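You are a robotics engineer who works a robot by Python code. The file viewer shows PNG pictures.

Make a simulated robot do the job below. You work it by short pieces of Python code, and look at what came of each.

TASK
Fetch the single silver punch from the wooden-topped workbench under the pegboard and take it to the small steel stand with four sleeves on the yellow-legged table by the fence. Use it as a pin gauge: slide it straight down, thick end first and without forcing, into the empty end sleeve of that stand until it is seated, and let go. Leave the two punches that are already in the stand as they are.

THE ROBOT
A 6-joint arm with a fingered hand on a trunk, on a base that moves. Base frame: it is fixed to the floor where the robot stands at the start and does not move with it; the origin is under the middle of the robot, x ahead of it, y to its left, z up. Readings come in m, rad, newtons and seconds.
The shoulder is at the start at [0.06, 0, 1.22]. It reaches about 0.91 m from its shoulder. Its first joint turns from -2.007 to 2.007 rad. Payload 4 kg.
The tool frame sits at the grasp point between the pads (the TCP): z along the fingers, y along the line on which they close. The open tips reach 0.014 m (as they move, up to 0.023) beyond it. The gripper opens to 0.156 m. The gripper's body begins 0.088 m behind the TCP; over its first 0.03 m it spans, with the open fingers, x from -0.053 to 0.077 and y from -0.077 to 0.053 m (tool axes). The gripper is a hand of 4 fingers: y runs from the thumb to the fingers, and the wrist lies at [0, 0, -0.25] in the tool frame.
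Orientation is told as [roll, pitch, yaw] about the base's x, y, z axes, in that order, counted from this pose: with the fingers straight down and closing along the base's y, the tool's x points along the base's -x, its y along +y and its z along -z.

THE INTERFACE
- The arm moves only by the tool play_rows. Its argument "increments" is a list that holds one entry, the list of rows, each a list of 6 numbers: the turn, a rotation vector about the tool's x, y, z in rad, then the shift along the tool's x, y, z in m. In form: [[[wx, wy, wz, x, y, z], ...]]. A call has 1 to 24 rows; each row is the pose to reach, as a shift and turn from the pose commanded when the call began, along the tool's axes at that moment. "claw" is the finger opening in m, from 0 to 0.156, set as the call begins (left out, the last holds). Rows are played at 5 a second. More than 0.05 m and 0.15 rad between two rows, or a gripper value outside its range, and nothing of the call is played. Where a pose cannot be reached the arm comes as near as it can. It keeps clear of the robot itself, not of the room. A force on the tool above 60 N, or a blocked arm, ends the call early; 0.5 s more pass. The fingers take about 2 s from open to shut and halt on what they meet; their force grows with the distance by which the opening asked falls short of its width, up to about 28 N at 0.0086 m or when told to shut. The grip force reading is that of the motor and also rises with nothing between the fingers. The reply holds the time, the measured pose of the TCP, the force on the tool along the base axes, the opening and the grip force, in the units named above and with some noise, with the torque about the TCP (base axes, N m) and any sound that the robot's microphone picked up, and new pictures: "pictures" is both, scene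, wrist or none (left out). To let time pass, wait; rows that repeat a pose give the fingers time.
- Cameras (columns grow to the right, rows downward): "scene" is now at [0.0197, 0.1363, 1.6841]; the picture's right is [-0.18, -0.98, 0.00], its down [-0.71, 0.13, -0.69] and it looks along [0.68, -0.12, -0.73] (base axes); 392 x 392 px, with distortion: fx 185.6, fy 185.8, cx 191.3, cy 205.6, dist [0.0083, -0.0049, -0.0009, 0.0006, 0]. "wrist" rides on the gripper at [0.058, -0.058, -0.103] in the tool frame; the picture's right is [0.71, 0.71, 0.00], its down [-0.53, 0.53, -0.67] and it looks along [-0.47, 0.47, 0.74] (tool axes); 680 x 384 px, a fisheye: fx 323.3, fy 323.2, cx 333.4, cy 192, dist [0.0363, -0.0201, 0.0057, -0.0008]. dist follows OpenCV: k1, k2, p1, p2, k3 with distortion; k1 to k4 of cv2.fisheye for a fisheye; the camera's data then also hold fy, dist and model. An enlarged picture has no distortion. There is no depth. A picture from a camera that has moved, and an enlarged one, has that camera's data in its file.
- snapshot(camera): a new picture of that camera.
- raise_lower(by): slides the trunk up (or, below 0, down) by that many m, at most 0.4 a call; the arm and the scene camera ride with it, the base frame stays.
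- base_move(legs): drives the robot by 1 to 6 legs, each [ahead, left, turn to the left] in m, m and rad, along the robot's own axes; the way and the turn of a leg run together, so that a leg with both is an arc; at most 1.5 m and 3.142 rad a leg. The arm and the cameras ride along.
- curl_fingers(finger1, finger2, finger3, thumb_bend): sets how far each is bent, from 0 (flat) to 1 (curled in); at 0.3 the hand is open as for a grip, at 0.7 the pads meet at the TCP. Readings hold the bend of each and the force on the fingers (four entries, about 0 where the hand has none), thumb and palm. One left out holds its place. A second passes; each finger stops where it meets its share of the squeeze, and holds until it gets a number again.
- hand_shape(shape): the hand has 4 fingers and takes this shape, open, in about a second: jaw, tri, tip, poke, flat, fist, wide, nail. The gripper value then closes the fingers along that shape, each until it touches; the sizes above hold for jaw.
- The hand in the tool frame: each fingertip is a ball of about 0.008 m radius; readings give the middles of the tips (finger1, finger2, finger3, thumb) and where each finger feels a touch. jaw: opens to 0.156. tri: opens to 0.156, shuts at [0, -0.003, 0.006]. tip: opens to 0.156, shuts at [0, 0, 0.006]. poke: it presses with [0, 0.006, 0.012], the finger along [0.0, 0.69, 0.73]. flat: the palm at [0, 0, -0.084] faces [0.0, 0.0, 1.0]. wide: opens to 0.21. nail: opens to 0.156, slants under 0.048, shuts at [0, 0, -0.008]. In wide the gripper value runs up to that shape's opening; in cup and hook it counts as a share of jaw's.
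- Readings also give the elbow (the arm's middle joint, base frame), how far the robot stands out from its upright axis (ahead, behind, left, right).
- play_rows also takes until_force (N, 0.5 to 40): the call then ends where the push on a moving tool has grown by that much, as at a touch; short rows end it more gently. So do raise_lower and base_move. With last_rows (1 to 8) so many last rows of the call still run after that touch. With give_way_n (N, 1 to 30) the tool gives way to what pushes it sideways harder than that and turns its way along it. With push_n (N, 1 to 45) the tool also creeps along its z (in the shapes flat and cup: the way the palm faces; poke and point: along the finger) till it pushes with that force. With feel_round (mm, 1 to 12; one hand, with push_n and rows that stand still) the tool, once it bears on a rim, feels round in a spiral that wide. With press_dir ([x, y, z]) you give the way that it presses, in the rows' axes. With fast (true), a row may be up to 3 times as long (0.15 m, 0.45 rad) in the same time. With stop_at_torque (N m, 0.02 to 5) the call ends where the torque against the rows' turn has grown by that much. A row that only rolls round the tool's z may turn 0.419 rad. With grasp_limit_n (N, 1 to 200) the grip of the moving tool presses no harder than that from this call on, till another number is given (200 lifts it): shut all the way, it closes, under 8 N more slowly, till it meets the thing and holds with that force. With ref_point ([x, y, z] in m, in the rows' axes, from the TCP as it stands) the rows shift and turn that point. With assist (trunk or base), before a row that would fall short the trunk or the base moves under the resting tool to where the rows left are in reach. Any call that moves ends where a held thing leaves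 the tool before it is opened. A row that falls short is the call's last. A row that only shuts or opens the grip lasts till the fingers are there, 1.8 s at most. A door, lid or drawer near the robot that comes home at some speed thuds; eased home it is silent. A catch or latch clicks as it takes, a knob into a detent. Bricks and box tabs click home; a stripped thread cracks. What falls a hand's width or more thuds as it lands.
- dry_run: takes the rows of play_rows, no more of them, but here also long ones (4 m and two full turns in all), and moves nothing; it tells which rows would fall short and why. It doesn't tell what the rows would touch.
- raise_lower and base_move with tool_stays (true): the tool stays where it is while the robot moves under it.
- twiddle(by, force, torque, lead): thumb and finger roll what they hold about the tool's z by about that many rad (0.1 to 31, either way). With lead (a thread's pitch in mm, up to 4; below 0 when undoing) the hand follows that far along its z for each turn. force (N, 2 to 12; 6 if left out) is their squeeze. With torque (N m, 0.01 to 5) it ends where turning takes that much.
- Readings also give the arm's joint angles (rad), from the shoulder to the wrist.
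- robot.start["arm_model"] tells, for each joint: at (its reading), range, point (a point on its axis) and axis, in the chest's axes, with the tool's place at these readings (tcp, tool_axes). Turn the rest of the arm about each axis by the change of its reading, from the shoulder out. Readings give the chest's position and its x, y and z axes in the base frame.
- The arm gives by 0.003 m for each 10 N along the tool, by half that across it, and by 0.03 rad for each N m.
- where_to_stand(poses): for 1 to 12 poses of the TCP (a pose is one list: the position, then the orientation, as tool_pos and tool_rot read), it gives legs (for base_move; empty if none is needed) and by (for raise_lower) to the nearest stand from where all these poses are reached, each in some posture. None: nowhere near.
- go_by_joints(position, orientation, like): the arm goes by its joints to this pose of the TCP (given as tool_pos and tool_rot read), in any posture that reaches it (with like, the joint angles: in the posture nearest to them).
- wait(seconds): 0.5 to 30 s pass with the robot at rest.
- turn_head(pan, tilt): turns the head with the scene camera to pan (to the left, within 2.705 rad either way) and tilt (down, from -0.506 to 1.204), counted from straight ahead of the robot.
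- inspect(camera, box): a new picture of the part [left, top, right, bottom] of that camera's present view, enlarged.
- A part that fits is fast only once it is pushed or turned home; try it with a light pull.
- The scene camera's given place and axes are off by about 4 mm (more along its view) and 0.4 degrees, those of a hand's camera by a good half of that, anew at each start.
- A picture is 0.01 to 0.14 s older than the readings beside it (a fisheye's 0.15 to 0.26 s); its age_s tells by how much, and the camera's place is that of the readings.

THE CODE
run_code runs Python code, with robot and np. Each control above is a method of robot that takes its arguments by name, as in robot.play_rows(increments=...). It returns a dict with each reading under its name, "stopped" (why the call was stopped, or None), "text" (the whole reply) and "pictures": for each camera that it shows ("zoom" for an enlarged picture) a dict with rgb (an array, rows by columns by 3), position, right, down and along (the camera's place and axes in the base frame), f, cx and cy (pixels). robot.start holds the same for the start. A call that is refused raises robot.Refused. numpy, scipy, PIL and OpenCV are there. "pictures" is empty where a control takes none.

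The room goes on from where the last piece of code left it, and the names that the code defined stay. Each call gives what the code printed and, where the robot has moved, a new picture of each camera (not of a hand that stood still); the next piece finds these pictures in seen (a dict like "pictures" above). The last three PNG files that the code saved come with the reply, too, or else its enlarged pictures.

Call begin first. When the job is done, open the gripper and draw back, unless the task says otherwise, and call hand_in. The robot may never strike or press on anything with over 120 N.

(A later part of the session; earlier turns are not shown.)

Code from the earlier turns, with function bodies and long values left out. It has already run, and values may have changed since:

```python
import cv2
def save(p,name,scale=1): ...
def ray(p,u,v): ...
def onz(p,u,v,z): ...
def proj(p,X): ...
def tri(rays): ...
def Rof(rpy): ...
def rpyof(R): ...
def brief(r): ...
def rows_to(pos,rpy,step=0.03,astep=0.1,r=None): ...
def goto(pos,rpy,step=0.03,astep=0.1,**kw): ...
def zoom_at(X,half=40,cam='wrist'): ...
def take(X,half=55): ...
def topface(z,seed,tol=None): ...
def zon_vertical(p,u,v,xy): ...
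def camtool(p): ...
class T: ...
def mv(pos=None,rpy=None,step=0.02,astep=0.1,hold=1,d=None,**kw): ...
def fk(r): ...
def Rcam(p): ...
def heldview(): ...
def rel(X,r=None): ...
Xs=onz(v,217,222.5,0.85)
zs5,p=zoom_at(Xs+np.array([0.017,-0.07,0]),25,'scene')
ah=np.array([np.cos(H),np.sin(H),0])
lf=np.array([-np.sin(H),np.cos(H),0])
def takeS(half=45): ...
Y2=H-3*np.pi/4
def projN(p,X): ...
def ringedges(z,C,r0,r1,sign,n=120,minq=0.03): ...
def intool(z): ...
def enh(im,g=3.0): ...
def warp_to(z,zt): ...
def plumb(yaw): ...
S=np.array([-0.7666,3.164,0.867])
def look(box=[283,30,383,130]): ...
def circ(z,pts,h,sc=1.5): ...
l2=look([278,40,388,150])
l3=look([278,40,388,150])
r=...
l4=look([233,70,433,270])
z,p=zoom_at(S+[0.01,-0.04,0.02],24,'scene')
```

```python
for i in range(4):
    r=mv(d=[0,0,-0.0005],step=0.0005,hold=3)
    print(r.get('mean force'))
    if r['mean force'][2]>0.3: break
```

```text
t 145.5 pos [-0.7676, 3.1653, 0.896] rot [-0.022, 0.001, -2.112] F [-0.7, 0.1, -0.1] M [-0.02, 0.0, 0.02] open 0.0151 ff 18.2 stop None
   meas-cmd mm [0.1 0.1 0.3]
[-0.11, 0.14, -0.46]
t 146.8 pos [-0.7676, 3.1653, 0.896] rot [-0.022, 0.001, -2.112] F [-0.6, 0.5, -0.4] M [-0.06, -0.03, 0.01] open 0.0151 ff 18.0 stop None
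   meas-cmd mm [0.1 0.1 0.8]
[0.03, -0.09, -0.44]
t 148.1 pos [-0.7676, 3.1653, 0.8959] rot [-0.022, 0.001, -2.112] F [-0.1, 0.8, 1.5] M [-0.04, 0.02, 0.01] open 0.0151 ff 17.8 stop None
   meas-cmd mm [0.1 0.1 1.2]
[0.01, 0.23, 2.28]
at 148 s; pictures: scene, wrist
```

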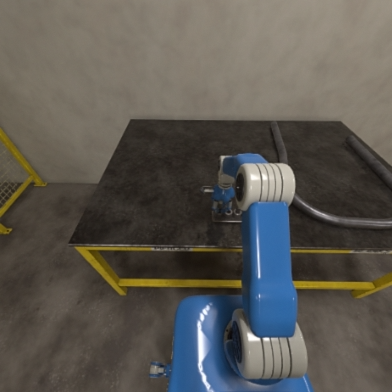

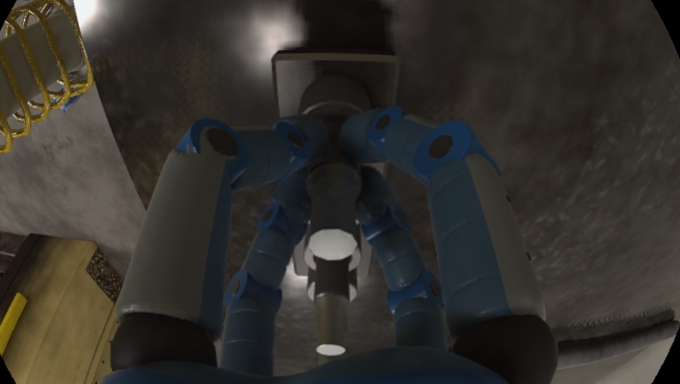

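```python
r=mv(d=[0,0,0.0005],hold=7,claw=0.05); print(r['finger forces'],r['fingertips'])
l5=look([233,70,433,270]); save(enh(l5['z']['rgb'],1.7),'a.png',1.0)
assert max(l5['r']['finger forces'])<0.8
r=mv(d=[0,0,0.11],step=0.008,until_force=4,hold=1)
```

```text
t 151.2 pos [-0.7668, 3.1657, 0.8951] rot [-0.022, 0.001, -2.112] F [-0.2, 0.7, -0.2] M [0.02, 0.04, 0.01] open 0.0515 ff 0.0 stop None
   meas-cmd mm [ 0.9  0.5 -0.1]
[0.0, 0.0, 0.0, 0.0, 0.0, 0.0] [[0.0322, 0.0, 0.005], [-0.0003, 0.0332, 0.0061], [-0.0332, 0.0004, 0.0061], [0.0003, -0.033, 0.0059]]
t 156.9 pos [-0.7685, 3.1655, 1.0054] rot [-0.022, 0.001, -2.112] F [0.3, 0.1, -0.2] M [0.01, 0.01, 0.02] open 0.0516 ff 0.0 stop None
   meas-cmd mm [-0.8  0.3  0.2]
at 157 s; pictures: scene, wrist, a.png
```

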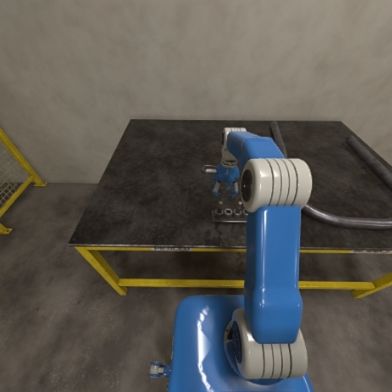

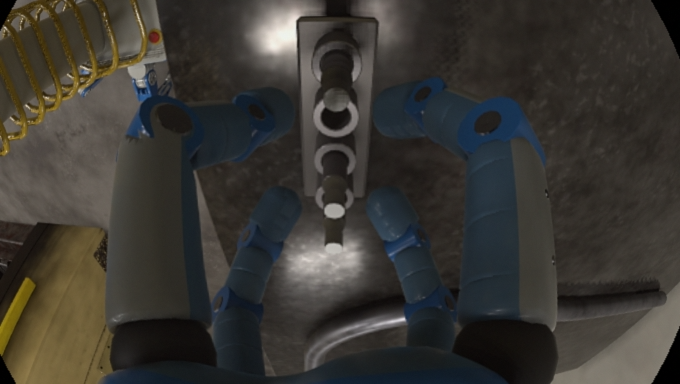

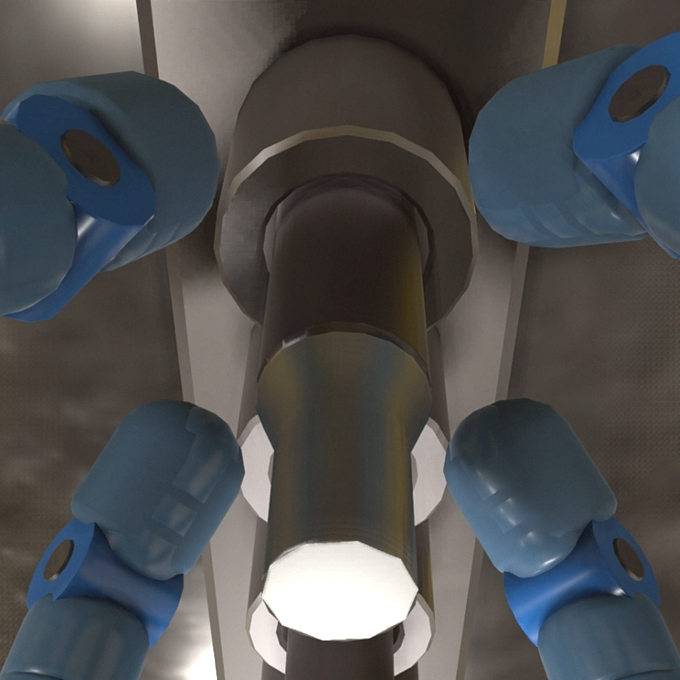

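```python
r=mv(d=[0,0,0.05],step=0.02)
r=mv(T.P-0.2*ah-0.22*lf,[0,0,Y2],step=0.025,claw=0.156,hold=2)
r=robot.wait(seconds=2); brief(r)
zs6,p=zoom_at(Xs+np.array([0.017,-0.07,0]),25,'scene')
save(np.hstack([enh(zs5['rgb'],1.4),enh(zs6['rgb'],1.4)]),'a.png',2)
g=cv2.cvtColor(zs6['rgb'],cv2.COLOR_RGB2GRAY)
m=(g>105).astype(np.uint8); n,lab,st,cen=cv2.connectedComponentsWithStats(m)
for s_,c in zip(st[1:],cen[1:]):
    if s_[4]>200 and c[1]<160: print(c,s_,rel(onz(zs6,c[0],c[1],0.9328)))
```

```text
t 158.1 pos [-0.7679, 3.1649, 1.0568] rot [-0.022, 0.001, -2.112] F [0.6, 0.7, -0.3] M [-0.01, 0.03, -0.01] open 0.0516 ff 0.0 stop None
   meas-cmd mm [-0.2 -0.3  1.6]
t 161.2 pos [-0.9096, 2.9018, 1.0544] rot [0.004, -0.001, -2.111] F [-0.2, 0.5, -0.3] M [0.02, 0.02, 0.0] open 0.1552 ff 0.1 stop None
   meas-cmd mm [-0.7 -1.7 -0.8]
t 163.2 pos [-0.9095, 2.9021, 1.0546] rot [0.004, -0.001, -2.112] F [-0.1, 0.9, -0.2] M [0.02, 0.0, -0.02] open 0.1552 ff 0.0 stop None
[ 99.9767 129.8161] [ 87 121  26  19 386] [0.612  0.0114 0.9328]
[252.4731 131.7954] [240 123  26  19 391] [ 0.6103 -0.0805  0.9328]
[328.5646 132.7797] [316 123  26  20 395] [ 0.6095 -0.1262  0.9328]
at 163 s; pictures: scene, wrist, a.png
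```

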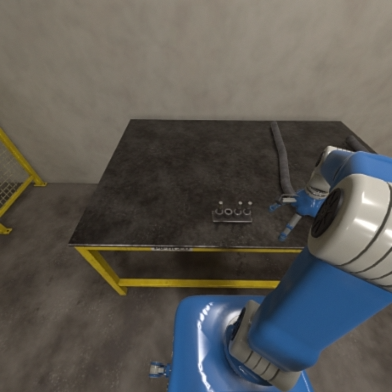

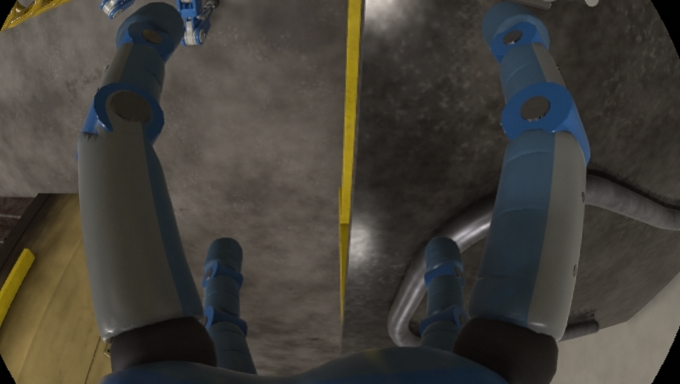

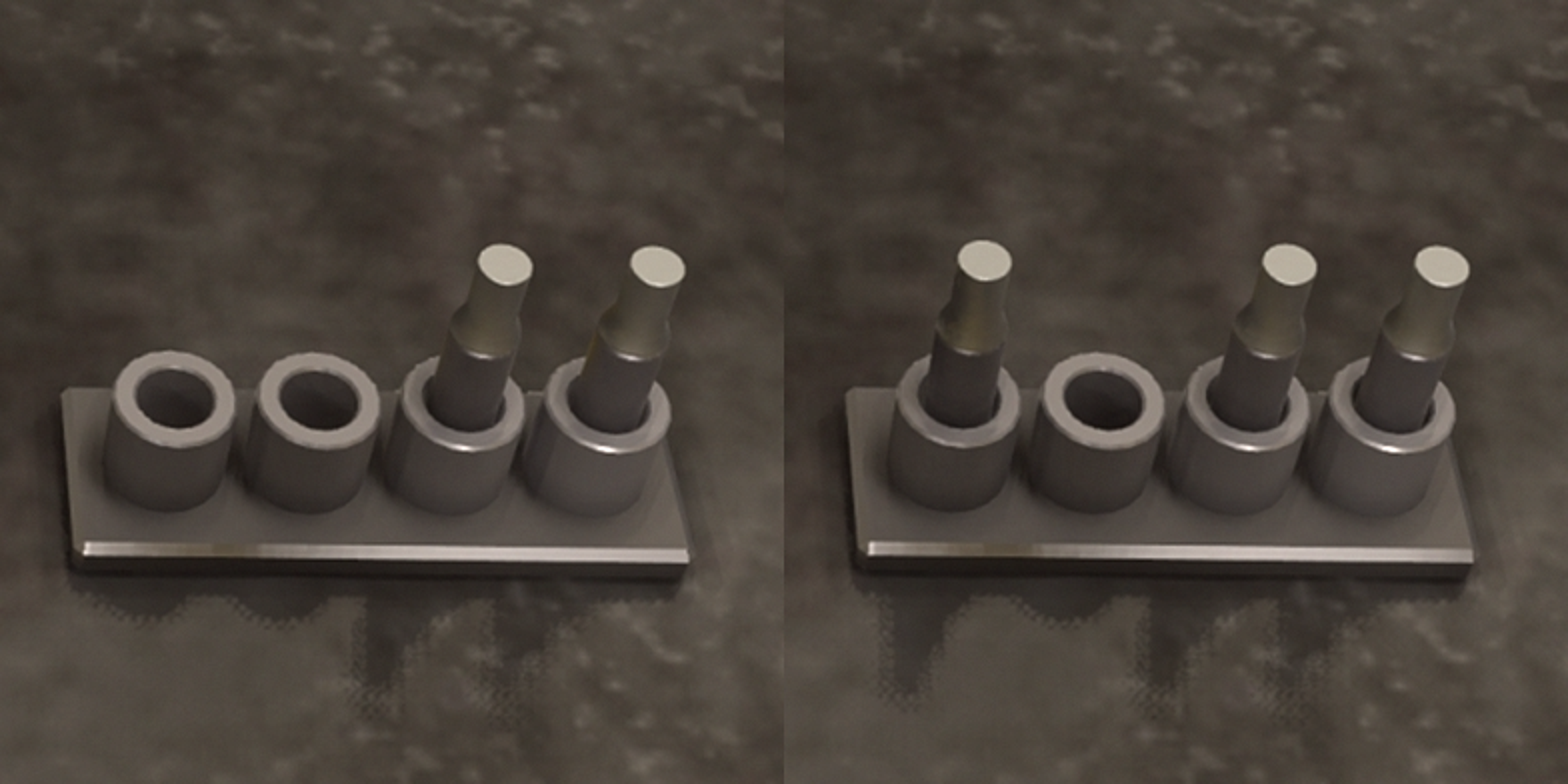

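Request:
hand_in()

```text
Handed in.
```

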